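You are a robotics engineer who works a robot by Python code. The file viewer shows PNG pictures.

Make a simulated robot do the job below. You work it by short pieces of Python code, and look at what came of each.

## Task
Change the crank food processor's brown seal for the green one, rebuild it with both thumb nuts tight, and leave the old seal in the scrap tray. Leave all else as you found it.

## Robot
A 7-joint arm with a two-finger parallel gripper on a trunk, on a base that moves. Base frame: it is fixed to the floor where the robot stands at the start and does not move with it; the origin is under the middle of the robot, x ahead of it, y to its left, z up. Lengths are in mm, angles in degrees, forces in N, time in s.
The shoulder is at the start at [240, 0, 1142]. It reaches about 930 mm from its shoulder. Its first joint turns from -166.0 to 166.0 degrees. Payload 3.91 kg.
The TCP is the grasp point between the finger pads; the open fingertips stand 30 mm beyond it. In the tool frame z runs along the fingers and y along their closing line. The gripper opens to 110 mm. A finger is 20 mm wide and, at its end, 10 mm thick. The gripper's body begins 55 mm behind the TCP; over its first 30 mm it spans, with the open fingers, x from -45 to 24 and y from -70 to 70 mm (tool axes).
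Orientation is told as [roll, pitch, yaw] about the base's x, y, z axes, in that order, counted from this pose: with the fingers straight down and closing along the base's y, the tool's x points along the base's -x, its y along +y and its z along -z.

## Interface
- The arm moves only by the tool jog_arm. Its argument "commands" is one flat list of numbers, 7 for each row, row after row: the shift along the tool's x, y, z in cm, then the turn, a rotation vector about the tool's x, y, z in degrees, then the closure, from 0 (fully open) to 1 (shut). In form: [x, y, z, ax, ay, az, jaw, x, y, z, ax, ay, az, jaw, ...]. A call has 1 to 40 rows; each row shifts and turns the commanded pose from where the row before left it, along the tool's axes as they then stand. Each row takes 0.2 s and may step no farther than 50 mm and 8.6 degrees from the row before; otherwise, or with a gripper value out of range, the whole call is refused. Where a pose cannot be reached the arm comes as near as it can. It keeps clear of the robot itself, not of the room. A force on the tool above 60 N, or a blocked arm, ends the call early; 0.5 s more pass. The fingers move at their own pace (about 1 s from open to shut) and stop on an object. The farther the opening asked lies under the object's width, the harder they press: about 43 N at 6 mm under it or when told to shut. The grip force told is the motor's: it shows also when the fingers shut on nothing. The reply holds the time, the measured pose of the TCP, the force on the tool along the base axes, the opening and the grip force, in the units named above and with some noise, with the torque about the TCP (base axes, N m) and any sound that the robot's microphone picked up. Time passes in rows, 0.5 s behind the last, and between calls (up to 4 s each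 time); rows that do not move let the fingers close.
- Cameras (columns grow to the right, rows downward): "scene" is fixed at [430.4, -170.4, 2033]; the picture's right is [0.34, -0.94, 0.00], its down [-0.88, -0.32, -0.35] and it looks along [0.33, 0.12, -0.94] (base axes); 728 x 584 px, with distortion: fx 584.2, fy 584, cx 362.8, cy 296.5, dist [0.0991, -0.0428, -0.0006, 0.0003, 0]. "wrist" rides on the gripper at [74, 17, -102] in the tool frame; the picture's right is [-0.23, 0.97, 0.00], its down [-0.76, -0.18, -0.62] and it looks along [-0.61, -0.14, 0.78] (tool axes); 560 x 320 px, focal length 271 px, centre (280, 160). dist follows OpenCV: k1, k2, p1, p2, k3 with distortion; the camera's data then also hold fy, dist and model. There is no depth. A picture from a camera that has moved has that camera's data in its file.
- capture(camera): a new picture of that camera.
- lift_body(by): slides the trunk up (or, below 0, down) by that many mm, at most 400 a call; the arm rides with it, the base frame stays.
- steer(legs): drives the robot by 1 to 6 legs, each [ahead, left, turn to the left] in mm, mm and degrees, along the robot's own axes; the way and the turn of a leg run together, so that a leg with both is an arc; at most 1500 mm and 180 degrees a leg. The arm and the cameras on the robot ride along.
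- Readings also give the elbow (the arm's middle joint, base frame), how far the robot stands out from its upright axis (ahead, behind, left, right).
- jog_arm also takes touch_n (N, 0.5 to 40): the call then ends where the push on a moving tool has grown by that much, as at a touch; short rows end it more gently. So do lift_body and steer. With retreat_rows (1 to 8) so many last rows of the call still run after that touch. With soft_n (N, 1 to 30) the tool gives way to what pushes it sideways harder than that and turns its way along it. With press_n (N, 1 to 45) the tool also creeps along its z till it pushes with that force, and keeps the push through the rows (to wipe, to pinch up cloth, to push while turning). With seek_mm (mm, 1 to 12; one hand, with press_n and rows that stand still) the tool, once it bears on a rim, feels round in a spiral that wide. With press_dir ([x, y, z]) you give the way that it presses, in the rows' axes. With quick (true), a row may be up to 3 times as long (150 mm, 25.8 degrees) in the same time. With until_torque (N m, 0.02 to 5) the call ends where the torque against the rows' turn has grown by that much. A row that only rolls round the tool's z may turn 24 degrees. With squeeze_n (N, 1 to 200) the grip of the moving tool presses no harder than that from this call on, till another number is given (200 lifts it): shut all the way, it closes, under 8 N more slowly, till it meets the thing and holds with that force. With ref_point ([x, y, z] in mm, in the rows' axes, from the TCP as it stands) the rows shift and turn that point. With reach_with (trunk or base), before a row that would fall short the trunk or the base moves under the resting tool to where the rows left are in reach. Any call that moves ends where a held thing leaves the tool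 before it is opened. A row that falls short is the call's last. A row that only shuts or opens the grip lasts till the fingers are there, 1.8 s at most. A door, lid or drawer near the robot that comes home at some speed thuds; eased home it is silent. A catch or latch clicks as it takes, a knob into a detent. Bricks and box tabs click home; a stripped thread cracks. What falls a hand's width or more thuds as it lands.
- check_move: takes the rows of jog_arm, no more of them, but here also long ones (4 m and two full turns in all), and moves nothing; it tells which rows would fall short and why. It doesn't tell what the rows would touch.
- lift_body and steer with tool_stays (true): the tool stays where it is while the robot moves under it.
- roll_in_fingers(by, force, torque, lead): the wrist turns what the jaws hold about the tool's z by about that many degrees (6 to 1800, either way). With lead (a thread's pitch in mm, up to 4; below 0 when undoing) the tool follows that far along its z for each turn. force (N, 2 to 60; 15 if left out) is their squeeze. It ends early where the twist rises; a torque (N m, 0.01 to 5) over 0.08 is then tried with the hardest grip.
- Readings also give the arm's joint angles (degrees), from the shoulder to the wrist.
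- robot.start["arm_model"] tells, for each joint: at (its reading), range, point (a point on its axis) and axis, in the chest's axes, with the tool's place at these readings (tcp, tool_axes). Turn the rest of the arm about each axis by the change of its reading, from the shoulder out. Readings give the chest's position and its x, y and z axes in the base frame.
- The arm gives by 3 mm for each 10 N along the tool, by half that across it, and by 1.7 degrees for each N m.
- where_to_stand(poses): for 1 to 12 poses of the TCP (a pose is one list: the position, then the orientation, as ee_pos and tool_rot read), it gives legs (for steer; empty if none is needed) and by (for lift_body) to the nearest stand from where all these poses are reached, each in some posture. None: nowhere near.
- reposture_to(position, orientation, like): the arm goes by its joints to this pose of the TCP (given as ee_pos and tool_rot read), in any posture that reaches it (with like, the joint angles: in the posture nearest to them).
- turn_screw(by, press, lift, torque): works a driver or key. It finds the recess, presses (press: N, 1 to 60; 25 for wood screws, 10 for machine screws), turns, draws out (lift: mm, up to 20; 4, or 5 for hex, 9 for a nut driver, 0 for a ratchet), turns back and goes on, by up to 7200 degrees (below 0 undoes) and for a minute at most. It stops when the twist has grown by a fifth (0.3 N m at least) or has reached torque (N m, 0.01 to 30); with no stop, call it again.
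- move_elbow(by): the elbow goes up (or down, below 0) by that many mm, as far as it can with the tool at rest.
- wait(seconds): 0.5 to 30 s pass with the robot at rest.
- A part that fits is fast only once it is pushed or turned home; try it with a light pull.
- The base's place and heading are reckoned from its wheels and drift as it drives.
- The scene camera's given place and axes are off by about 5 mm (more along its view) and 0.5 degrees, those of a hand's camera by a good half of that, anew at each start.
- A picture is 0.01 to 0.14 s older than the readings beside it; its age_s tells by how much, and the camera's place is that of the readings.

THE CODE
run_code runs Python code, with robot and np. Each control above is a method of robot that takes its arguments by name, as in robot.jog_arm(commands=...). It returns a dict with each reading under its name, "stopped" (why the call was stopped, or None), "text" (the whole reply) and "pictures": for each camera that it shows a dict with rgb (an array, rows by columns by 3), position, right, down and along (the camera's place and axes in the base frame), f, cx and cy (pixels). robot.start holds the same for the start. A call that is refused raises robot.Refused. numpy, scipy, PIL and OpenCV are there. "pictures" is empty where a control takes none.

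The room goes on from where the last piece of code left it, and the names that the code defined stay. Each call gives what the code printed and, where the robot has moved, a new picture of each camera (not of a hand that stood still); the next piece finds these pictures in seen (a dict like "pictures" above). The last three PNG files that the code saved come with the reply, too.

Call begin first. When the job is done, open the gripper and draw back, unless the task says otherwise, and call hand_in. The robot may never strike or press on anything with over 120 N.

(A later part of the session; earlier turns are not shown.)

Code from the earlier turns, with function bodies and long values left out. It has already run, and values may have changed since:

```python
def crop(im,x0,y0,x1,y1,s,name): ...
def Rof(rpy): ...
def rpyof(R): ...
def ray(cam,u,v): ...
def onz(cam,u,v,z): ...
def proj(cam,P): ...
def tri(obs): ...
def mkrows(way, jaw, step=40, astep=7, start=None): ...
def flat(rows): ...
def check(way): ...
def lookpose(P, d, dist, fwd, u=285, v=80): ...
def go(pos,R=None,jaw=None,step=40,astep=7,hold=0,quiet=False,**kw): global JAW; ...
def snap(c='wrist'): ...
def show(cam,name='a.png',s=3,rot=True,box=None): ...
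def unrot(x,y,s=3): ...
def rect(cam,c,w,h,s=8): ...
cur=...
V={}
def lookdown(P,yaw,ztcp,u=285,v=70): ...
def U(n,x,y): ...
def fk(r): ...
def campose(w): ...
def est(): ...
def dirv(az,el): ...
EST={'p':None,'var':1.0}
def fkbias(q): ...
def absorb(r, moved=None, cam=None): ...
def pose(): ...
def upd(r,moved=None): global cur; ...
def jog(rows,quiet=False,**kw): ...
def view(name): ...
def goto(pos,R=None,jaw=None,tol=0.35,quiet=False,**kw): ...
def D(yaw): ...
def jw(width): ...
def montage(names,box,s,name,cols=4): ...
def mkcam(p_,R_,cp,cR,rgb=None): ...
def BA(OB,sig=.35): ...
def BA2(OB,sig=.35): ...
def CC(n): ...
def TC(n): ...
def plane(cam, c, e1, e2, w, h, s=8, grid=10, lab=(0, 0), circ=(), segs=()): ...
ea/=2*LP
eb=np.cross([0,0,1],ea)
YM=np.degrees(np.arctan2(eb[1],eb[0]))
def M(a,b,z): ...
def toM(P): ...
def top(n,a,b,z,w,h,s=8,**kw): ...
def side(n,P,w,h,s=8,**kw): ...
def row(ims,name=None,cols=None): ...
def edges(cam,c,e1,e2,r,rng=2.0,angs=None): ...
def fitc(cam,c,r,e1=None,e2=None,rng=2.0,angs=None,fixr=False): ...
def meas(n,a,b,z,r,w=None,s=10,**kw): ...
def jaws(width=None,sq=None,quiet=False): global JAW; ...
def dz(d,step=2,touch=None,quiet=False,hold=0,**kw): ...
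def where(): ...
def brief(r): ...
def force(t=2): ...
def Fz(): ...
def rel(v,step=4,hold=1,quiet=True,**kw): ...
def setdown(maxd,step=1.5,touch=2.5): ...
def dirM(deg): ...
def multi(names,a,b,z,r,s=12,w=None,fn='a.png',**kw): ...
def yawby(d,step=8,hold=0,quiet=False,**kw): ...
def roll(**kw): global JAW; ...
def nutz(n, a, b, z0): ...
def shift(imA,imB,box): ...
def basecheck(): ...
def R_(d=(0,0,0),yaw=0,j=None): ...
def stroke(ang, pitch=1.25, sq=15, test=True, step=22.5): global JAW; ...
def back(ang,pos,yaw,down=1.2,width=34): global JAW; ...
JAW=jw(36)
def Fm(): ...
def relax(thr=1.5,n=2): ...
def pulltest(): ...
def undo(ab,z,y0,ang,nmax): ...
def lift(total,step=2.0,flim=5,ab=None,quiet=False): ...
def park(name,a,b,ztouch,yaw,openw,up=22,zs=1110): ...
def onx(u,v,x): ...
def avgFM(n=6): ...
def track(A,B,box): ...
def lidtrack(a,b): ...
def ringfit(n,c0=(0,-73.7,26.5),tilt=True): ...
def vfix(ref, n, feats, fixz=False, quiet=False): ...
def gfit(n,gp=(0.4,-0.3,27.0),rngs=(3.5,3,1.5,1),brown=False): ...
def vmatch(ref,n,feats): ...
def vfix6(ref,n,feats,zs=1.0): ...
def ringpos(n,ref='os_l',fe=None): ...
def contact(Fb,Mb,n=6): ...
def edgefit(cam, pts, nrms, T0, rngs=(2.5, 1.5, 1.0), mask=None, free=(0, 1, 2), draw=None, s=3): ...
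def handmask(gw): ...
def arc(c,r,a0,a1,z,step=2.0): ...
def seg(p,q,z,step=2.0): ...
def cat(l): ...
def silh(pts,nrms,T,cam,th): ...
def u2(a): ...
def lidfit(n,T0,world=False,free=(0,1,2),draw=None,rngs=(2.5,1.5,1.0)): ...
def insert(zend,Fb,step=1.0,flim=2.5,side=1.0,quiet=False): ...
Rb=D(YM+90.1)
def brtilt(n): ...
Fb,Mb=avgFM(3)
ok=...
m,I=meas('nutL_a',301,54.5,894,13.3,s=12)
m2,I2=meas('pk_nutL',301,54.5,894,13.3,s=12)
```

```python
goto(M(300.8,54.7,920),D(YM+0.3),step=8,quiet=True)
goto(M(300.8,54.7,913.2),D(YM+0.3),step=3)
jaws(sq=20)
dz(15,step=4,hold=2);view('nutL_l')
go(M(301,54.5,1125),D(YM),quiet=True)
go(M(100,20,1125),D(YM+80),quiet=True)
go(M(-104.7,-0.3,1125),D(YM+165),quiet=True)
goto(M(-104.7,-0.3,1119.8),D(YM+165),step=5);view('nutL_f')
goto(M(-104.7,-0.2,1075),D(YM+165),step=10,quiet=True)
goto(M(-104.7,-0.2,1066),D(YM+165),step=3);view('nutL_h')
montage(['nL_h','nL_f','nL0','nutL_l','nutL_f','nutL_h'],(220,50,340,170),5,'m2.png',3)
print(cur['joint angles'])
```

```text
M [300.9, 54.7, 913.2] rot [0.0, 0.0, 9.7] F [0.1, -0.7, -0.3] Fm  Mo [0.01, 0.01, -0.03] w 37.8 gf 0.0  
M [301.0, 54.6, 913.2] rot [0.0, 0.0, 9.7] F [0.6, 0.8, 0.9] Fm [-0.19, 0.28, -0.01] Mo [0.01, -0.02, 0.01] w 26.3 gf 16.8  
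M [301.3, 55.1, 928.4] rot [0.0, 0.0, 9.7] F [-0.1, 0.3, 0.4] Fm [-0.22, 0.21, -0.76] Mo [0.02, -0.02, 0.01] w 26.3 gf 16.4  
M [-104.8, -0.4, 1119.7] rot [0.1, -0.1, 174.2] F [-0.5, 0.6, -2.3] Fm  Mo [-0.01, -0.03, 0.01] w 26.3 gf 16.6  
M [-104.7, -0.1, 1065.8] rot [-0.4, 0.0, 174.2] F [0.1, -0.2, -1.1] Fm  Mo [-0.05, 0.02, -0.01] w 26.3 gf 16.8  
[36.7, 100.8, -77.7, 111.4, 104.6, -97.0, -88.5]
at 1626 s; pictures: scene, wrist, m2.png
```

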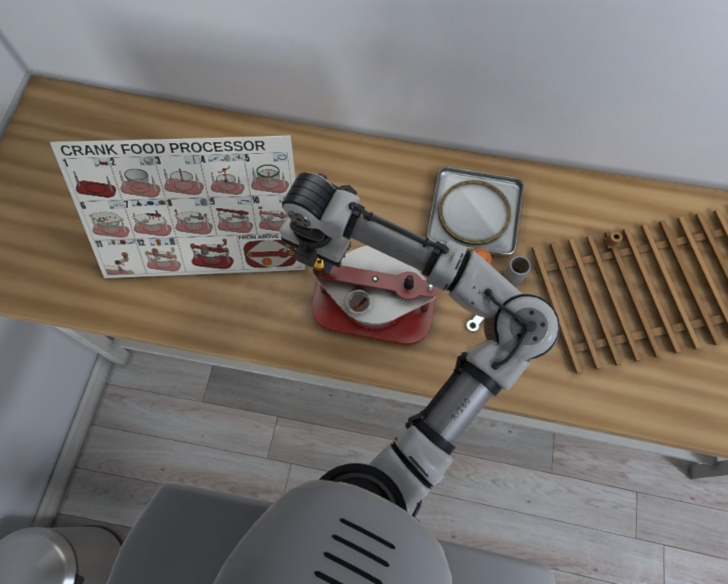

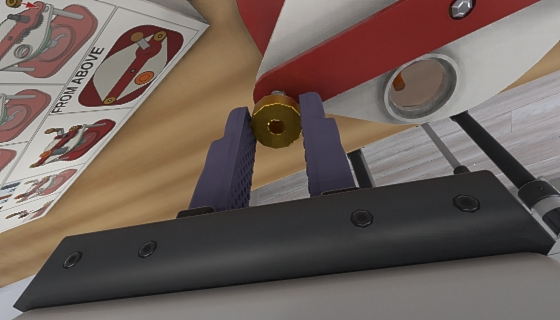

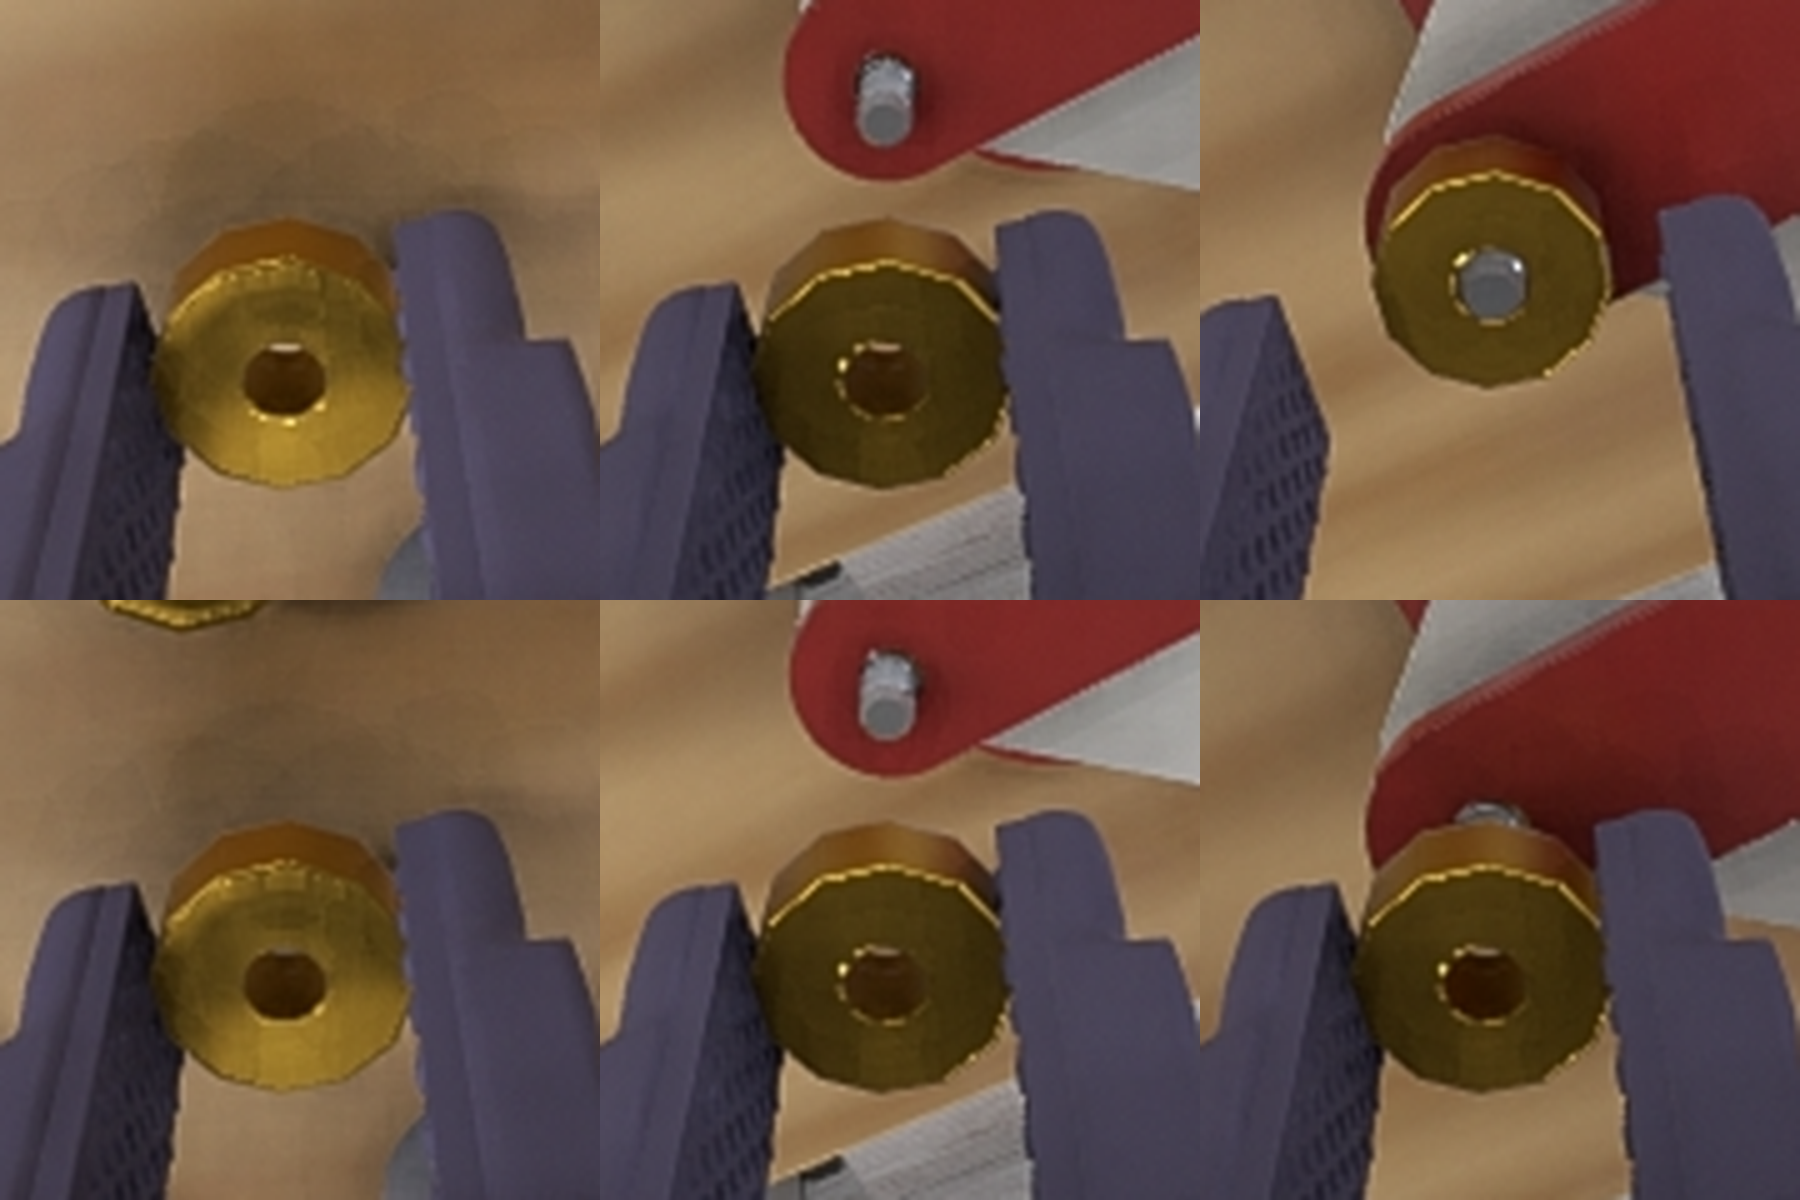

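```python
FL=[(460,9,7,1012),(420,88,12,998),(395,100,9,998),(445,65,9,998),(112,62,14,885),(255,20,9,950),(80,135,12,885)]
vfix6('nL0','nutL_h',FL)
vfix6('nL_e','nutL_h',[(460,20,7,1012),(425,100,12,998),(398,112,9,998),(450,78,9,998),(108,70,14,885),(75,143,12,885)])
montage(['nL0','nutL_h','nL_e','nL_d'],(0,0,480,200),2,'m2.png',2)
```

```text
visual TCP [-104.38, 0.39, 1065.75] est [-104.7, -0.14, 1065.82] drot [-0.22, 0.16, -0.18] res [-0.3 -0.3 -0.4  0.4  0.2 -0.1  1.  -0.  -0.1 -0.1  0.1  1.   0.  -0.1]
visual TCP [-104.06, -0.22, 1066.48] est [-104.7, -0.14, 1065.82] drot [0.3, -0.15, 0.11] res [-0.5  0.1  0.1 -0.2  0.3  0.3  0.1 -0.1 -0.1  0.1 -0.  -0.2]
at 1626 s; pictures: m2.png
```

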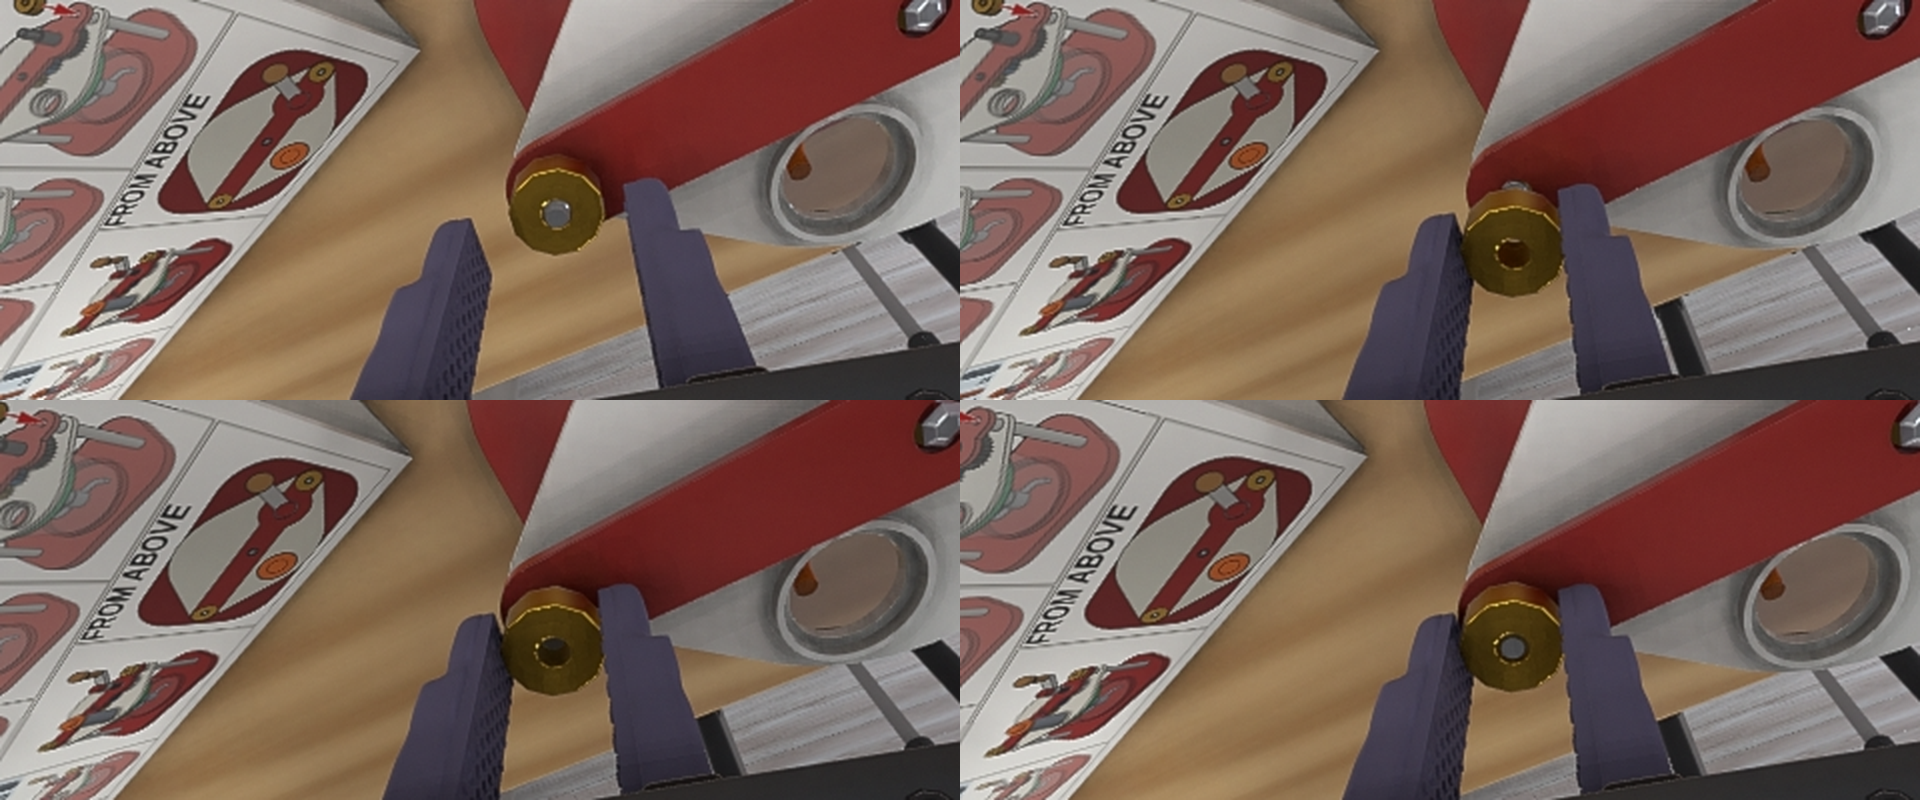

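```python
rel((-0.3,0.2,-2),hold=2)
Fb,Mb=avgFM(3)
ok=insert(1056,Fb,step=1.2,flim=2.0)
if ok: ok=insert(1047,Fb,step=0.8,flim=2.0)
view('nutL_i')
montage(['nL_e','nL_d','nutL_i'],(220,50,340,170),5,'m2.png',3)
```

```text
[-105.0, 0.5, 1062.8] [-0.3, 0.0, 174.2] dF [-0.3, 0.2, -0.2] M [0.02, 0.02, -0.03]  
   [-104.7, 0.5, 1061.5] [-0.3, 0.0, 174.2] dF [0.1, -0.1, -0.1] M [0.0, 0.01, 0.0]  
   [-104.9, 0.4, 1060.3] [-0.3, 0.0, 174.2] dF [-0.0, -0.4, -0.0] M [-0.01, -0.01, 0.01]  
   [-105.0, 0.3, 1059.1] [-0.3, 0.0, 174.2] dF [-0.3, -0.1, 0.3] M [0.02, 0.02, 0.02]  
   [-105.0, -0.1, 1057.7] [-0.3, 0.1, 174.2] dF [0.4, 1.1, 0.9] M [-0.03, -0.02, 0.0]  
   [-104.8, -0.1, 1056.6] [-0.3, 0.0, 174.2] dF [0.0, 0.1, -0.1] M [0.0, -0.02, 0.04]  
   [-104.7, -0.0, 1055.5] [-0.3, 0.0, 174.2] dF [0.1, 0.1, -0.2] M [0.0, -0.05, 0.0]  
   [-104.7, 0.1, 1054.7] [-0.3, 0.0, 174.2] dF [-0.5, 0.2, 0.1] M [-0.02, 0.03, 0.0]  
   [-104.7, -0.0, 1053.7] [-0.3, 0.0, 174.2] dF [-0.4, -0.3, 0.2] M [0.0, -0.03, 0.01]  
   [-104.6, -0.1, 1052.7] [-0.3, 0.0, 174.2] dF [-0.1, 0.7, -0.0] M [0.03, -0.01, -0.01]  
   [-104.5, -0.1, 1052.0] [-0.3, 0.0, 174.2] dF [-0.2, 0.5, 0.1] M [0.02, -0.02, 0.03]  
   [-104.6, -0.2, 1051.0] [-0.3, 0.0, 174.2] dF [-0.4, 0.6, -0.7] M [-0.03, -0.01, 0.01]  
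   [-104.6, -0.3, 1050.2] [-0.3, 0.0, 174.2] dF [-0.5, 0.2, 0.4] M [0.02, -0.01, 0.01]  
   [-104.8, -0.5, 1050.3] [-0.3, 0.0, 174.2] dF [-0.1, -0.0, 3.0] M [-0.06, 0.04, 0.02]
at 1644 s; pictures: scene, wrist, m2.png
```

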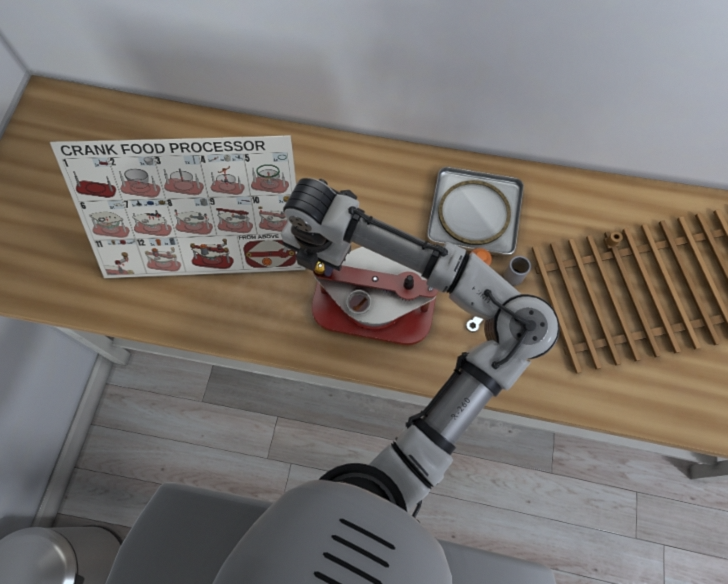

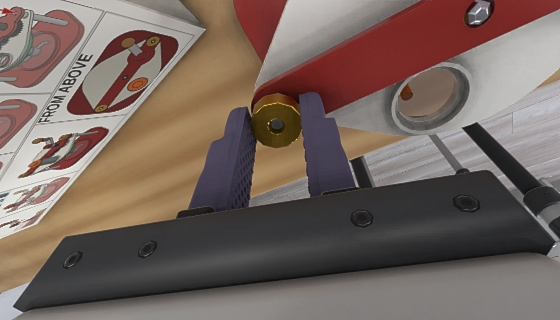

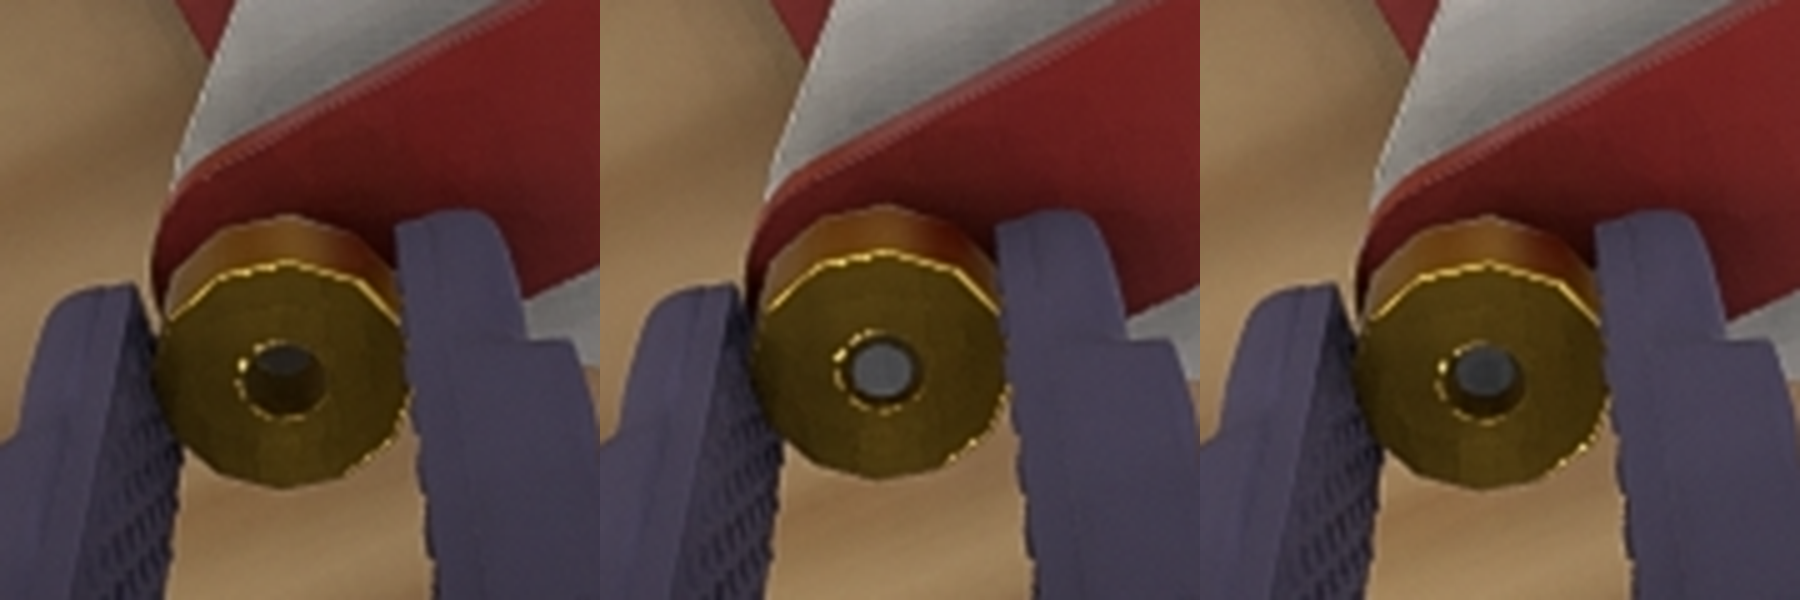

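```python
def turn(ang,step=15,pitch=1.25,sq=20,ut=None,hold=3,extra=0.0):
    # gripped turn; ang<0 = clockwise = tighten
    global JAW
    JAW=1.0;n=int(np.ceil(abs(ang)/step));rise=pitch*ang/360-extra
    rows=[R_((0,0,-rise/n),yaw=ang/n)]*n+[R_()]*hold
    kw=dict(squeeze_n=sq)
    if ut: kw['until_torque']=ut
    jog(rows,quiet=True,**kw)
    f=Fm()
    print('  turn',np.round(toM(EST['p']),1).tolist(),'yaw %.1f'%((cur['tool_rot'][2]-YM+90)%360-90),cur['tool_rot'][:2],'F',np.round([f@ea,f@eb,f[2]],1).tolist(),'M',cur['moment'],'w',cur['grip_width'],cur.get('heard',''),(cur['stopped'] or '')[:70])
for i in range(4): turn(-45,ut=0.15)
view('nutL_t1')
print(pulltest(),Fz())
montage(['nutL_i','nutL_t1'],(220,50,340,170),5,'m2.png',3)
```

```text
turn [-104.7, -0.6, 1050.3] yaw 119.8 [-0.1, -0.1] F [0.3, -1.7, 3.5] M [-0.03, 0.06, 0.0] w 26.3  
  turn [-104.2, -0.9, 1050.3] yaw 74.8 [0.0, -0.3] F [-0.2, 0.1, 2.7] M [-0.01, -0.02, 0.04] w 26.3  
  turn [-104.2, -0.2, 1050.2] yaw 29.9 [0.1, -0.2] F [-1.0, 0.6, 3.4] M [-0.01, 0.01, 0.06] w 26.3  
  turn [-105.4, -0.2, 1049.5] yaw -15.1 [0.2, -0.1] F [-0.5, 0.5, 2.7] M [0.07, -0.04, 0.01] w 26.3  
(False, 2.8) -2.87
at 1651 s; pictures: scene, wrist, m2.png
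```

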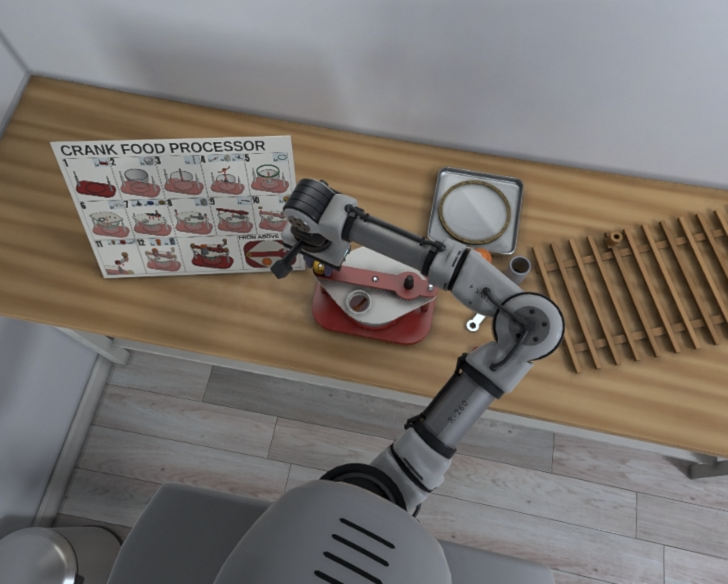

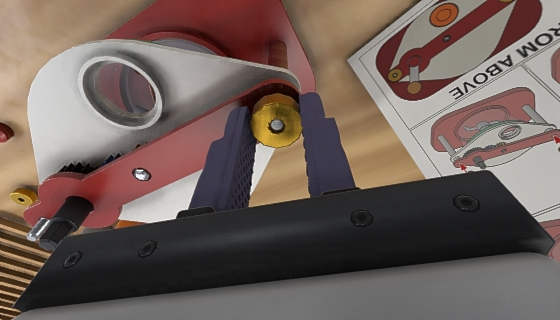

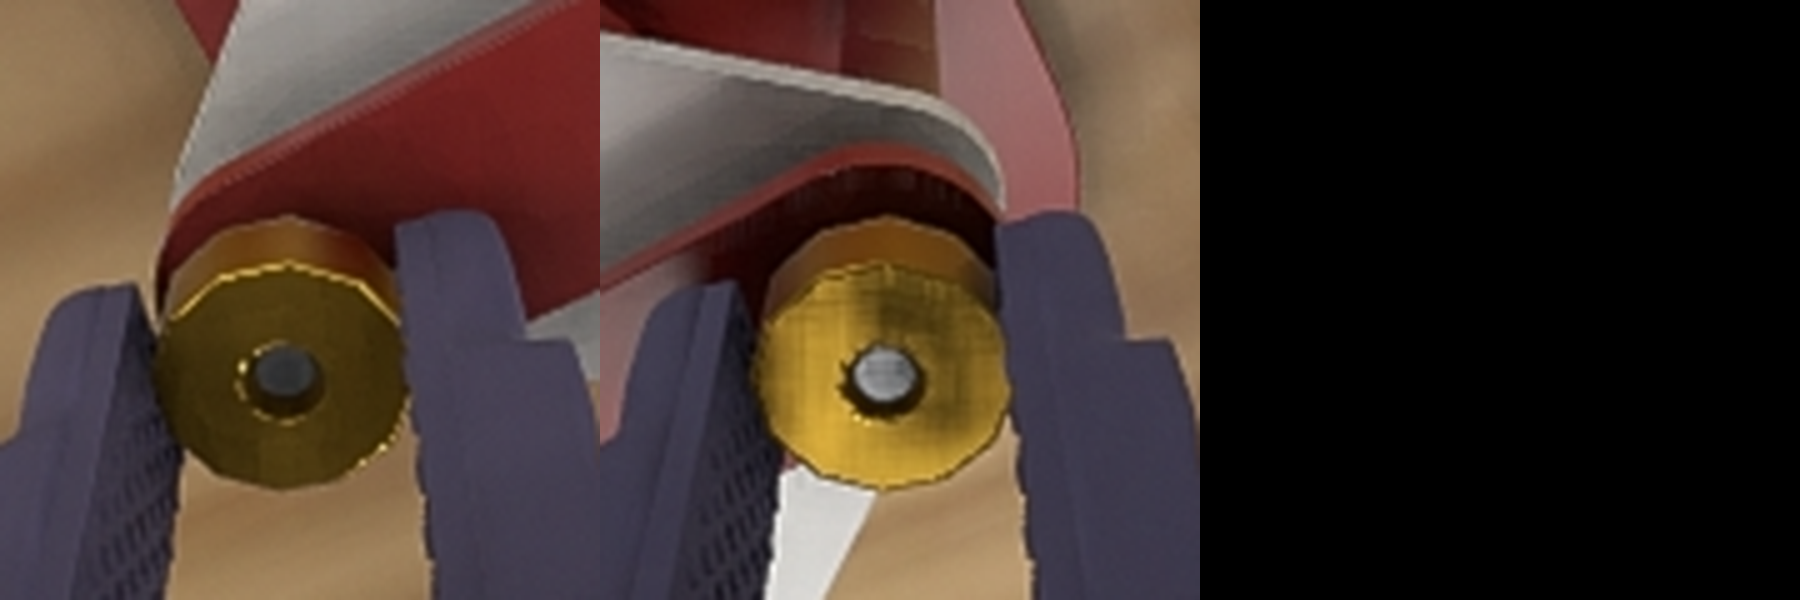

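```python
AB=(-104.6,-0.1)
zc=1050.0;tot=180
first=True
for i in range(6):
    back(-180,M(*AB,zc),YM+165,down=1.5 if first else 0);first=False
    jaws(sq=20,quiet=True)
    turn(-180,step=15,ut=0.12)
    if cur['stopped']: break
    zc-=0.625;tot+=180
print(tot,zc);view('nutL_t2')
montage(['nutL_t1','nutL_t2','nL_g'],(220,50,340,170),5,'m2.png',3)
```

```text
turn [-104.8, -1.0, 1049.5] yaw -15.1 [0.1, 0.2] F [-3.1, -2.7, 3.4] M [0.0, 0.07, 0.02] w 26.5  
  turn [-105.5, -0.9, 1049.8] yaw -14.6 [0.0, 0.0] F [-4.0, 0.0, 0.5] M [-0.06, 0.03, 0.03] w 26.3  
  turn [-106.3, -0.2, 1048.1] yaw -14.9 [-0.1, 0.1] F [0.5, -2.9, 2.7] M [0.0, 0.01, 0.01] w 26.2  
  turn [-104.5, -0.5, 1046.7] yaw -15.1 [0.0, -0.3] F [-3.8, 2.7, 0.1] M [-0.04, -0.03, 0.02] w 26.4  
  turn [-104.7, 0.5, 1047.3] yaw -14.9 [-0.4, -0.1] F [0.3, 0.7, 5.8] M [-0.02, -0.03, 0.05] w 26.4  
  turn [-105.3, -0.3, 1045.8] yaw -15.4 [0.0, -0.3] F [-4.0, 0.0, -0.0] M [-0.08, -0.01, 0.02] w 26.4  
1260 1046.25
at 1711 s; pictures: scene, wrist, m2.png
```

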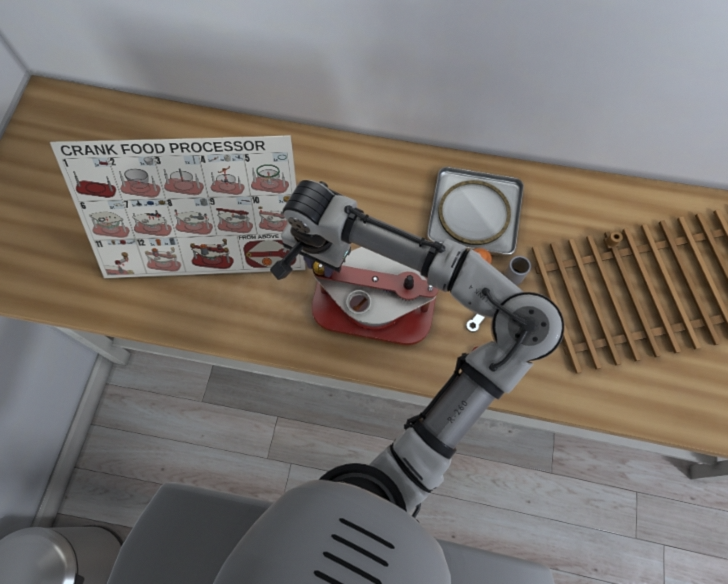

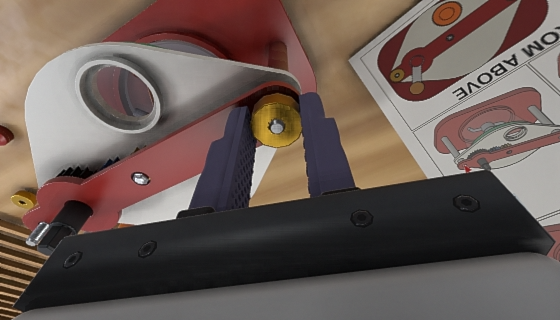

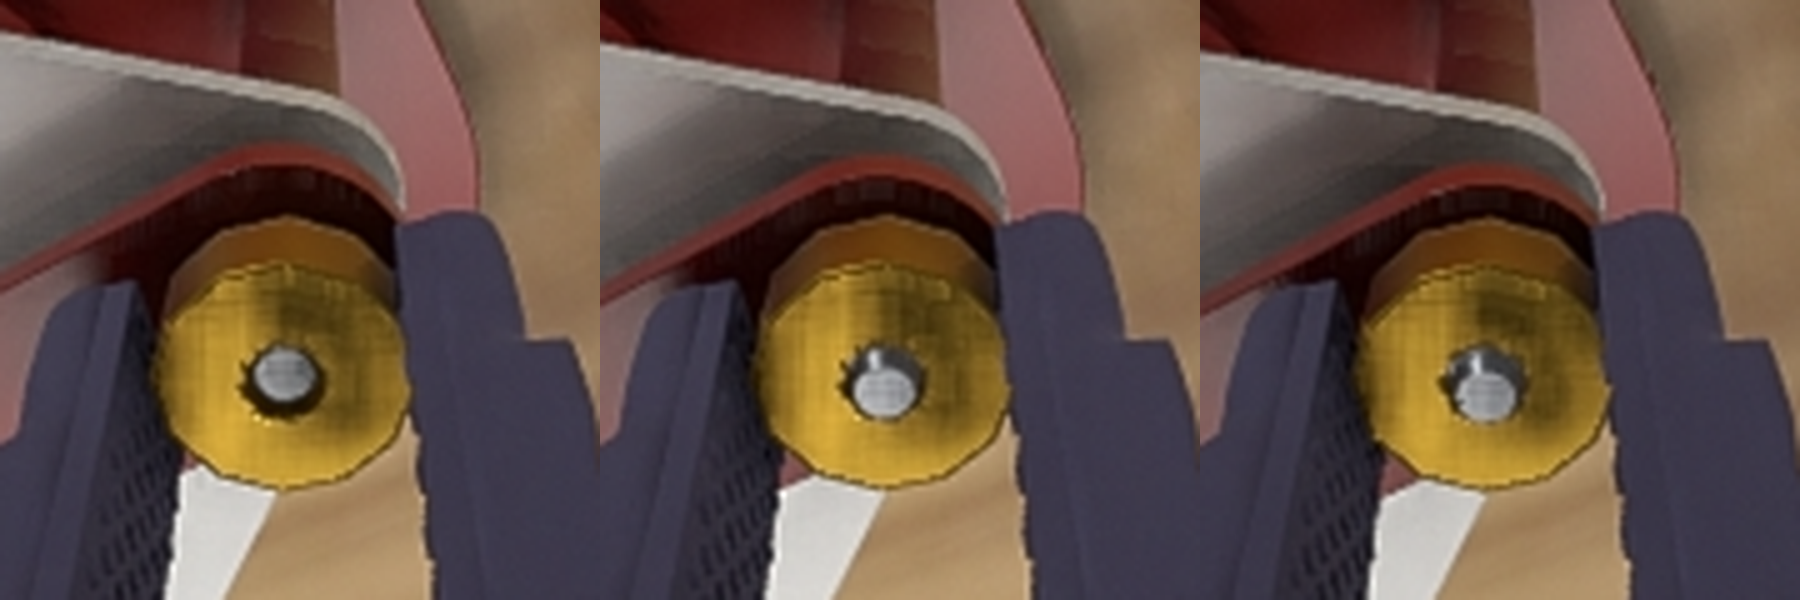

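```python
back(-180,M(*AB,zc),YM+165,down=0)
jaws(sq=40,quiet=True);relax()
F0,M0=avgFM(3);print(F0,M0)
for i in range(12):
    turn(-15,step=5,sq=40,ut=0.12,hold=2);tot+=15
    if cur['stopped'] or cur['moment'][2]-M0[2]>0.1: break
print(tot,avgFM(4));view('nutL_t3')
montage(['nutL_t2','nutL_t3','nL_g'],(220,50,340,170),5,'m2.png',3)
```

```text
[-0.4  0.3  0.3] [ 0. -0. -0.]
  turn [-105.5, -0.7, 1047.2] yaw 150.1 [-0.1, 0.2] F [-3.8, -0.1, -0.2] M [-0.04, -0.01, 0.02] w 26.3  
  turn [-105.3, -0.4, 1047.3] yaw 135.0 [-0.1, 0.2] F [-3.2, -0.4, -0.2] M [-0.02, 0.05, 0.03] w 26.3  
  turn [-105.1, -0.3, 1047.2] yaw 119.8 [-0.2, -0.1] F [-3.9, 2.9, 0.1] M [-0.01, -0.02, 0.0] w 26.3  
  turn [-105.0, 0.2, 1047.5] yaw 104.9 [-0.3, -0.2] F [-3.2, 2.6, 2.7] M [-0.05, 0.03, 0.02] w 26.3  
  turn [-106.1, -0.0, 1047.3] yaw 89.9 [-0.2, -0.2] F [-3.4, 2.9, -0.1] M [-0.08, 0.03, 0.04] w 26.3  
  turn [-105.9, 0.4, 1046.4] yaw 74.7 [-0.2, -0.4] F [-4.1, 3.9, 0.1] M [0.03, 0.04, 0.03] w 26.3  
  turn [-105.9, -0.1, 1046.2] yaw 60.2 [-0.3, -0.6] F [-4.7, 4.8, -0.2] M [0.06, -0.21, 0.04] w 26.3  
  turn [-105.5, 0.2, 1045.9] yaw 44.7 [-0.3, -0.5] F [-2.2, 4.1, 0.7] M [0.07, -0.23, 0.05] w 26.3  
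  turn [-105.6, 0.1, 1046.2] yaw 29.4 [-0.3, -0.6] F [-2.3, 4.6, 0.0] M [0.03, -0.28, -0.01] w 26.3  
  turn [-104.8, 0.6, 1046.7] yaw 14.9 [0.0, -0.6] F [-1.9, 4.5, -0.1] M [0.07, -0.22, 0.02] w 26.3  
  turn [-104.4, 0.9, 1046.7] yaw -0.0 [0.0, -0.6] F [-2.1, 5.3, 0.0] M [0.02, -0.03, 0.07] w 26.3  
  turn [-105.6, 0.5, 1046.4] yaw -15.3 [0.2, -0.5] F [-0.7, 4.9, 0.1] M [-0.03, 0.0, 0.08] w 26.3  
1440 (array([5.2, 1.4, 0.4]), array([ 0. , -0. ,  0.1]))
at 1733 s; pictures: scene, wrist, m2.png
```

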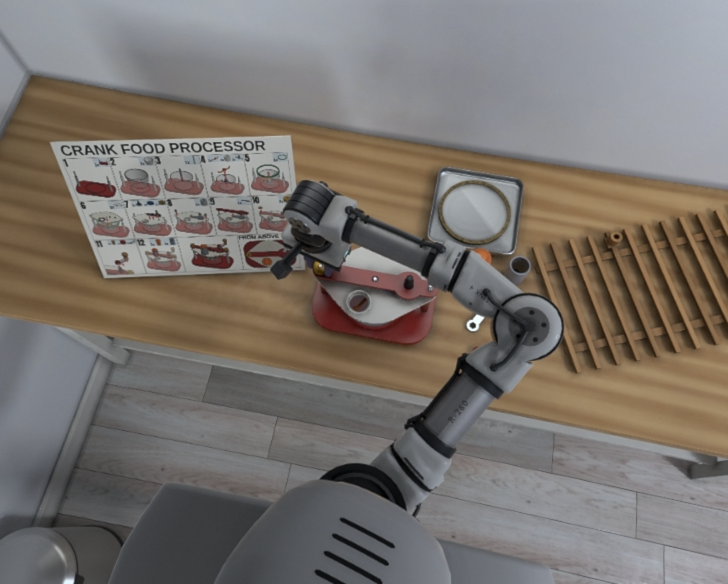

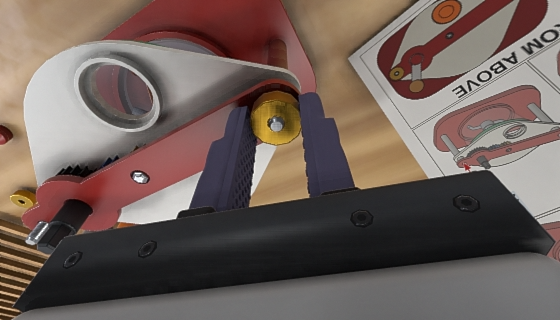

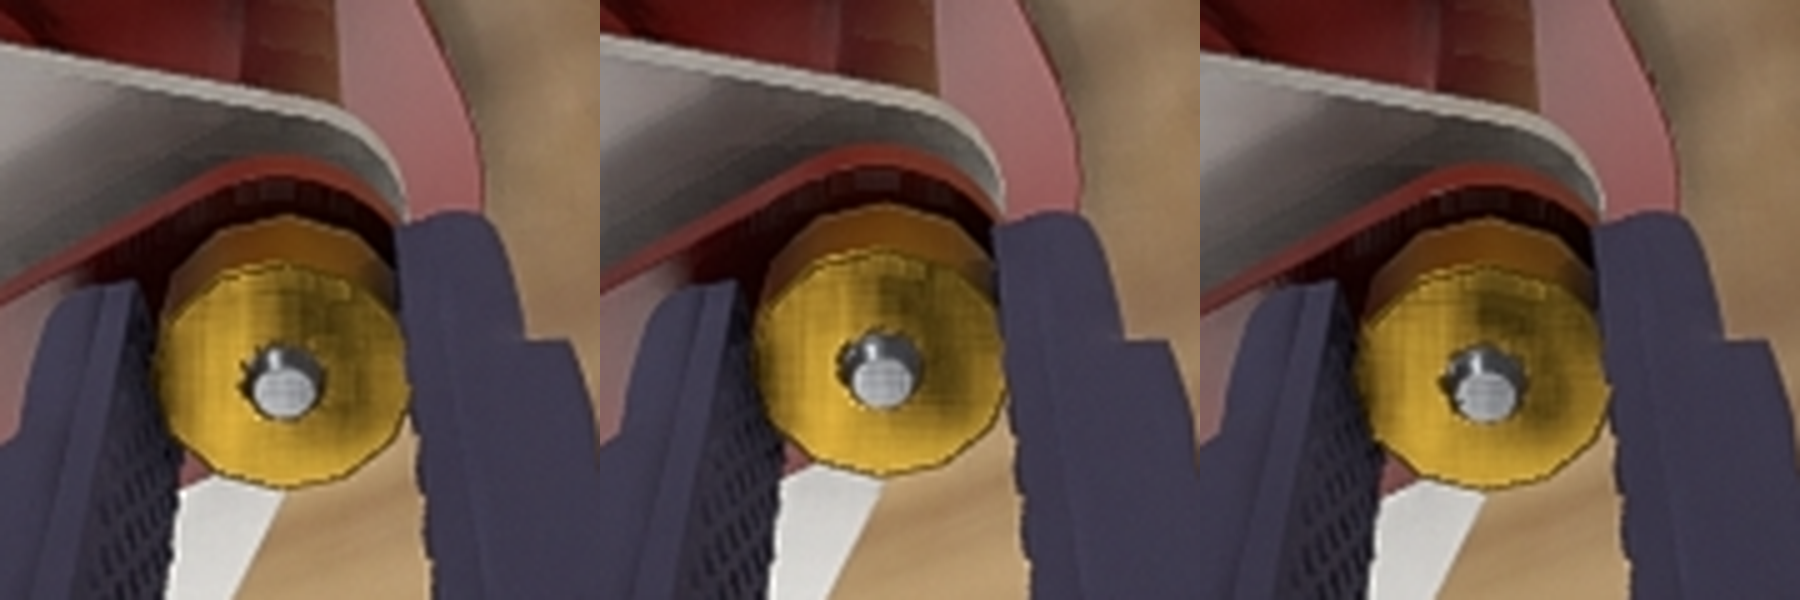

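```python
np.set_printoptions(precision=3,suppress=True)
back(-90,M(-104.6,0,1045.8),YM+75,down=0)
view('nutL_c1');m,I=meas('nutL_c1',-104.6,0,1026,13.3,s=10)
print(toM(EST['p']))
F0,M0=avgFM(4);print('base',F0,M0)
jaws(sq=40,quiet=True);relax(1.0)
print(avgFM(3))
for i in range(12):
    turn(-5,step=2.5,sq=40,ut=0.15,hold=3);tot+=5
    f,mm=avgFM(3);print('      tot',tot,'Mz %.3f'%(mm[2]-M0[2]))
    if cur['stopped'] or mm[2]-M0[2]>0.2: break
    relax(1.5,1)
view('nutL_t4');I.save('m.png')
montage(['nutL_c1','nutL_t4'],(220,50,340,170),5,'m2.png',3)
```

```text
nutL_c1 centre [-104.74, 0.04, 1026.0] r 13.37 res 0.17
[-104.745    0.328 1045.578]
base [-0.175 -0.015  0.155] [0.01  0.002 0.003]
(array([ 1.957, -0.107,  0.197]), array([-0.007, -0.033, -0.007]))
  turn [-104.6, 1.0, 1045.4] yaw 70.4 [0.5, 0.1] F [0.2, -0.5, 0.3] M [-0.01, 0.03, 0.05] w 26.0  
      tot 1445 Mz 0.027
  turn [-104.4, 0.7, 1045.4] yaw 65.3 [0.4, 0.1] F [-0.1, -0.1, -0.4] M [-0.02, 0.01, 0.04] w 26.0  
      tot 1450 Mz 0.068
  turn [-104.7, 0.7, 1045.2] yaw 60.5 [0.4, 0.0] F [0.0, 0.0, 0.2] M [-0.02, -0.04, 0.1] w 26.0  
      tot 1455 Mz 0.058
  turn [-105.6, -0.4, 1045.0] yaw 55.0 [0.5, 0.0] F [2.6, 2.5, 0.1] M [0.0, 0.02, 0.05] w 26.0  
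      tot 1460 Mz 0.048
  turn [-105.3, -0.3, 1044.6] yaw 50.5 [0.5, -0.1] F [0.6, -1.1, 0.1] M [-0.03, 0.04, -0.02] w 26.0  stopped in row 3: the torque grew by the amount asked; the commanded p
      tot 1465 Mz -0.043
  turn [-105.4, -0.3, 1045.0] yaw 47.6 [0.5, 0.0] F [-0.5, -0.3, 0.9] M [-0.04, 0.02, -0.06] w 26.0  stopped in row 3: the torque grew by the amount asked; the commanded p
      tot 1470 Mz -0.019
  turn [-105.2, -0.3, 1045.0] yaw 45.3 [0.4, 0.0] F [0.5, -0.9, -0.3] M [0.04, -0.02, -0.14] w 26.0  stopped in row 3: the torque grew by the amount asked; the commanded p
      tot 1475 Mz -0.039
  turn [-105.2, -0.3, 1044.9] yaw 43.4 [0.3, 0.0] F [-0.8, -0.3, 0.2] M [0.02, 0.0, -0.11] w 26.0  stopped in row 3: the torque grew by the amount asked; the commanded p
      tot 1480 Mz -0.062
  turn [-105.2, -0.2, 1044.6] yaw 41.3 [0.4, 0.1] F [-0.4, -0.5, -1.3] M [-0.03, -0.01, -0.09] w 26.0  stopped in row 3: the torque grew by the amount asked; the commanded p
      tot 1485 Mz -0.049
  turn [-105.2, -0.2, 1045.0] yaw 39.7 [0.4, -0.1] F [0.3, -0.2, -0.2] M [-0.02, 0.05, -0.09] w 26.0  stopped in row 3: the torque grew by the amount asked; the commanded p
      tot 1490 Mz -0.052
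  turn [-105.5, -0.6, 1044.7] yaw 38.1 [0.4, 0.0] F [0.1, 0.4, 0.4] M [0.01, 0.05, -0.08] w 26.0  stopped in row 3: the torque grew by the amount asked; the commanded p
      tot 1495 Mz -0.053
  turn [-105.7, -0.7, 1044.8] yaw 36.5 [0.5, 0.1] F [-0.3, 0.5, -0.8] M [0.01, -0.01, -0.11] w 26.0  stopped in row 3: the torque grew by the amount asked; the commanded p
      tot 1500 Mz -0.052
at 1777 s; pictures: scene, wrist, m.png, m2.png
```

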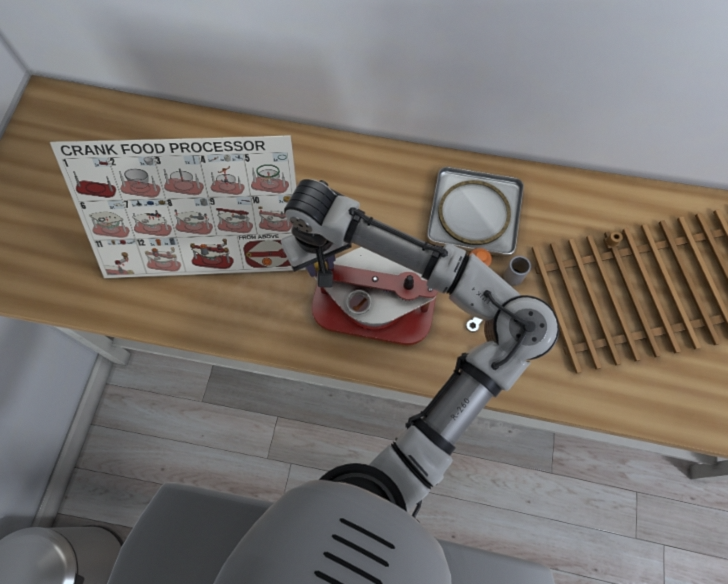

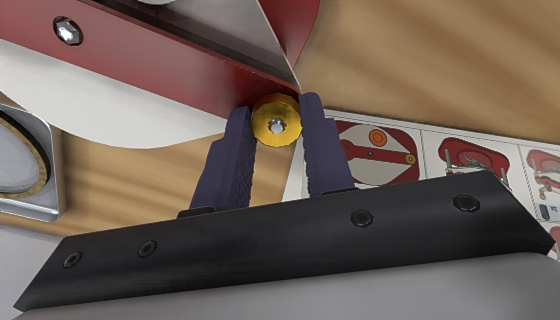

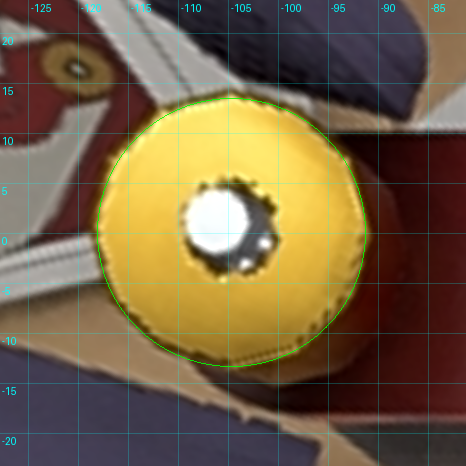

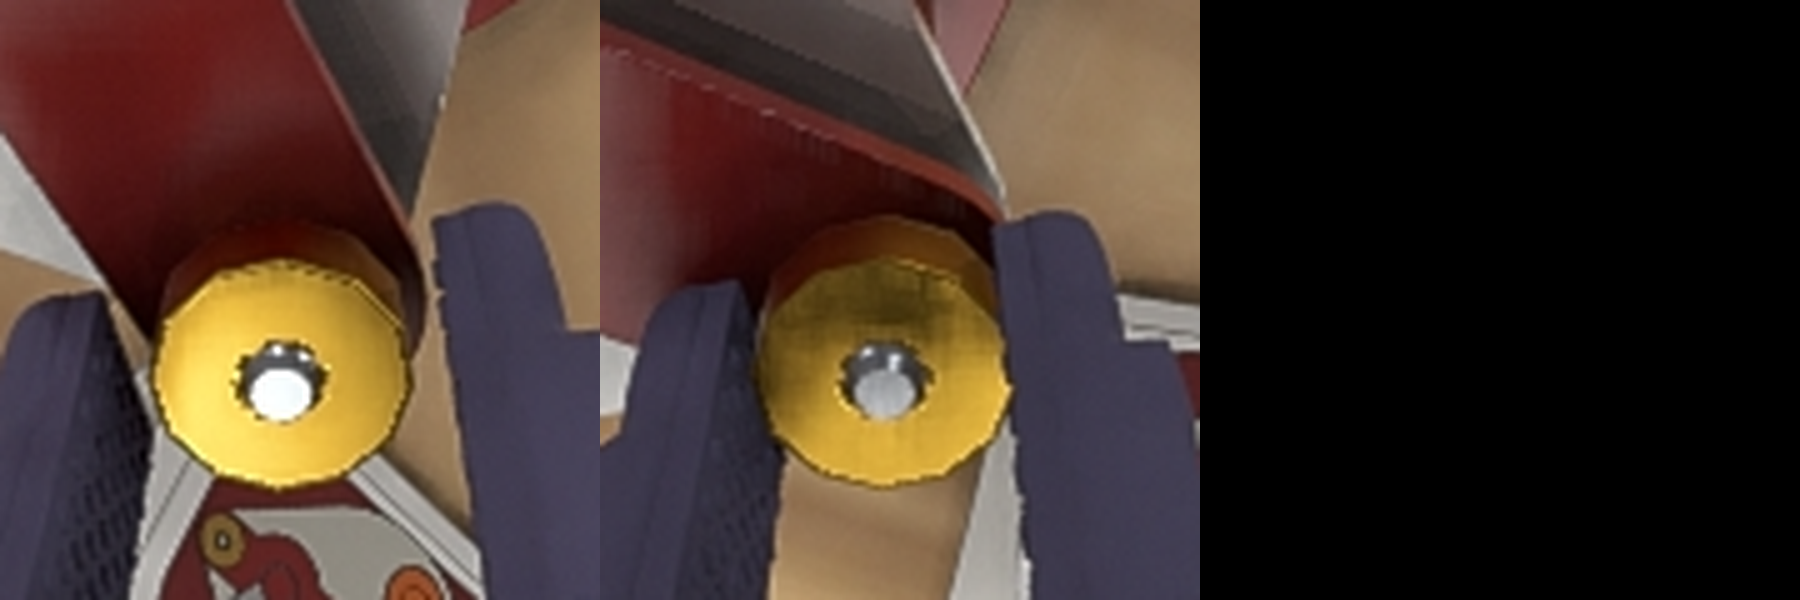

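```python
def tq(n=3):
    hs=[]
    Ms=[]
    for i in range(n):
        r=robot.wait(seconds=0.5);Ms.append(r['moment'][2]);
        if r.get('heard'): hs.append(r['heard'])
    upd(r,np.zeros(3));return float(np.mean(Ms)),hs
log=[]
for i in range(10):
    jog([R_(yaw=-0.3)]+[R_()]*2,quiet=True);h=cur.get('heard','');y=cur['tool_rot'][2]-YM;q7=cur['joint angles'][6]
    mz,hs=tq(4);log.append((y,mz));print('cmd %.1f yaw %.2f q7 %.1f Mz %.3f'%(0.3*(i+1),y,q7,mz),h,hs,np.round(Fm(),1))
    if mz>0.27 or h or hs: break
view('nutL_t5')
```

```text
cmd 0.3 yaw 36.67 q7 39.7 Mz -0.048  [] [ 0.5 -0.   2.8]
cmd 0.6 yaw 36.47 q7 40.0 Mz 0.075  [] [ 0.4 -0.2  2.8]
cmd 0.9 yaw 36.47 q7 40.1 Mz 0.040  [] [0.4 0.2 2.5]
cmd 1.2 yaw 36.07 q7 40.3 Mz 0.062  [] [ 0.4 -0.2  2.5]
cmd 1.5 yaw 35.77 q7 40.7 Mz 0.055  [] [ 0.6 -0.1  2.6]
cmd 1.8 yaw 35.47 q7 41.0 Mz 0.060  [] [0.8 0.2 2.8]
cmd 2.1 yaw 35.07 q7 41.4 Mz 0.065  [] [0.9 0.1 2.5]
cmd 2.4 yaw 34.67 q7 41.7 Mz 0.073  [] [ 0.6 -0.   2.6]
cmd 2.7 yaw 34.47 q7 41.9 Mz 0.062  [] [ 0.6 -0.   3. ]
cmd 3.0 yaw 34.37 q7 42.2 Mz 0.073  [] [ 0.7 -0.   2.4]
at 1805 s; pictures: scene, wrist
```

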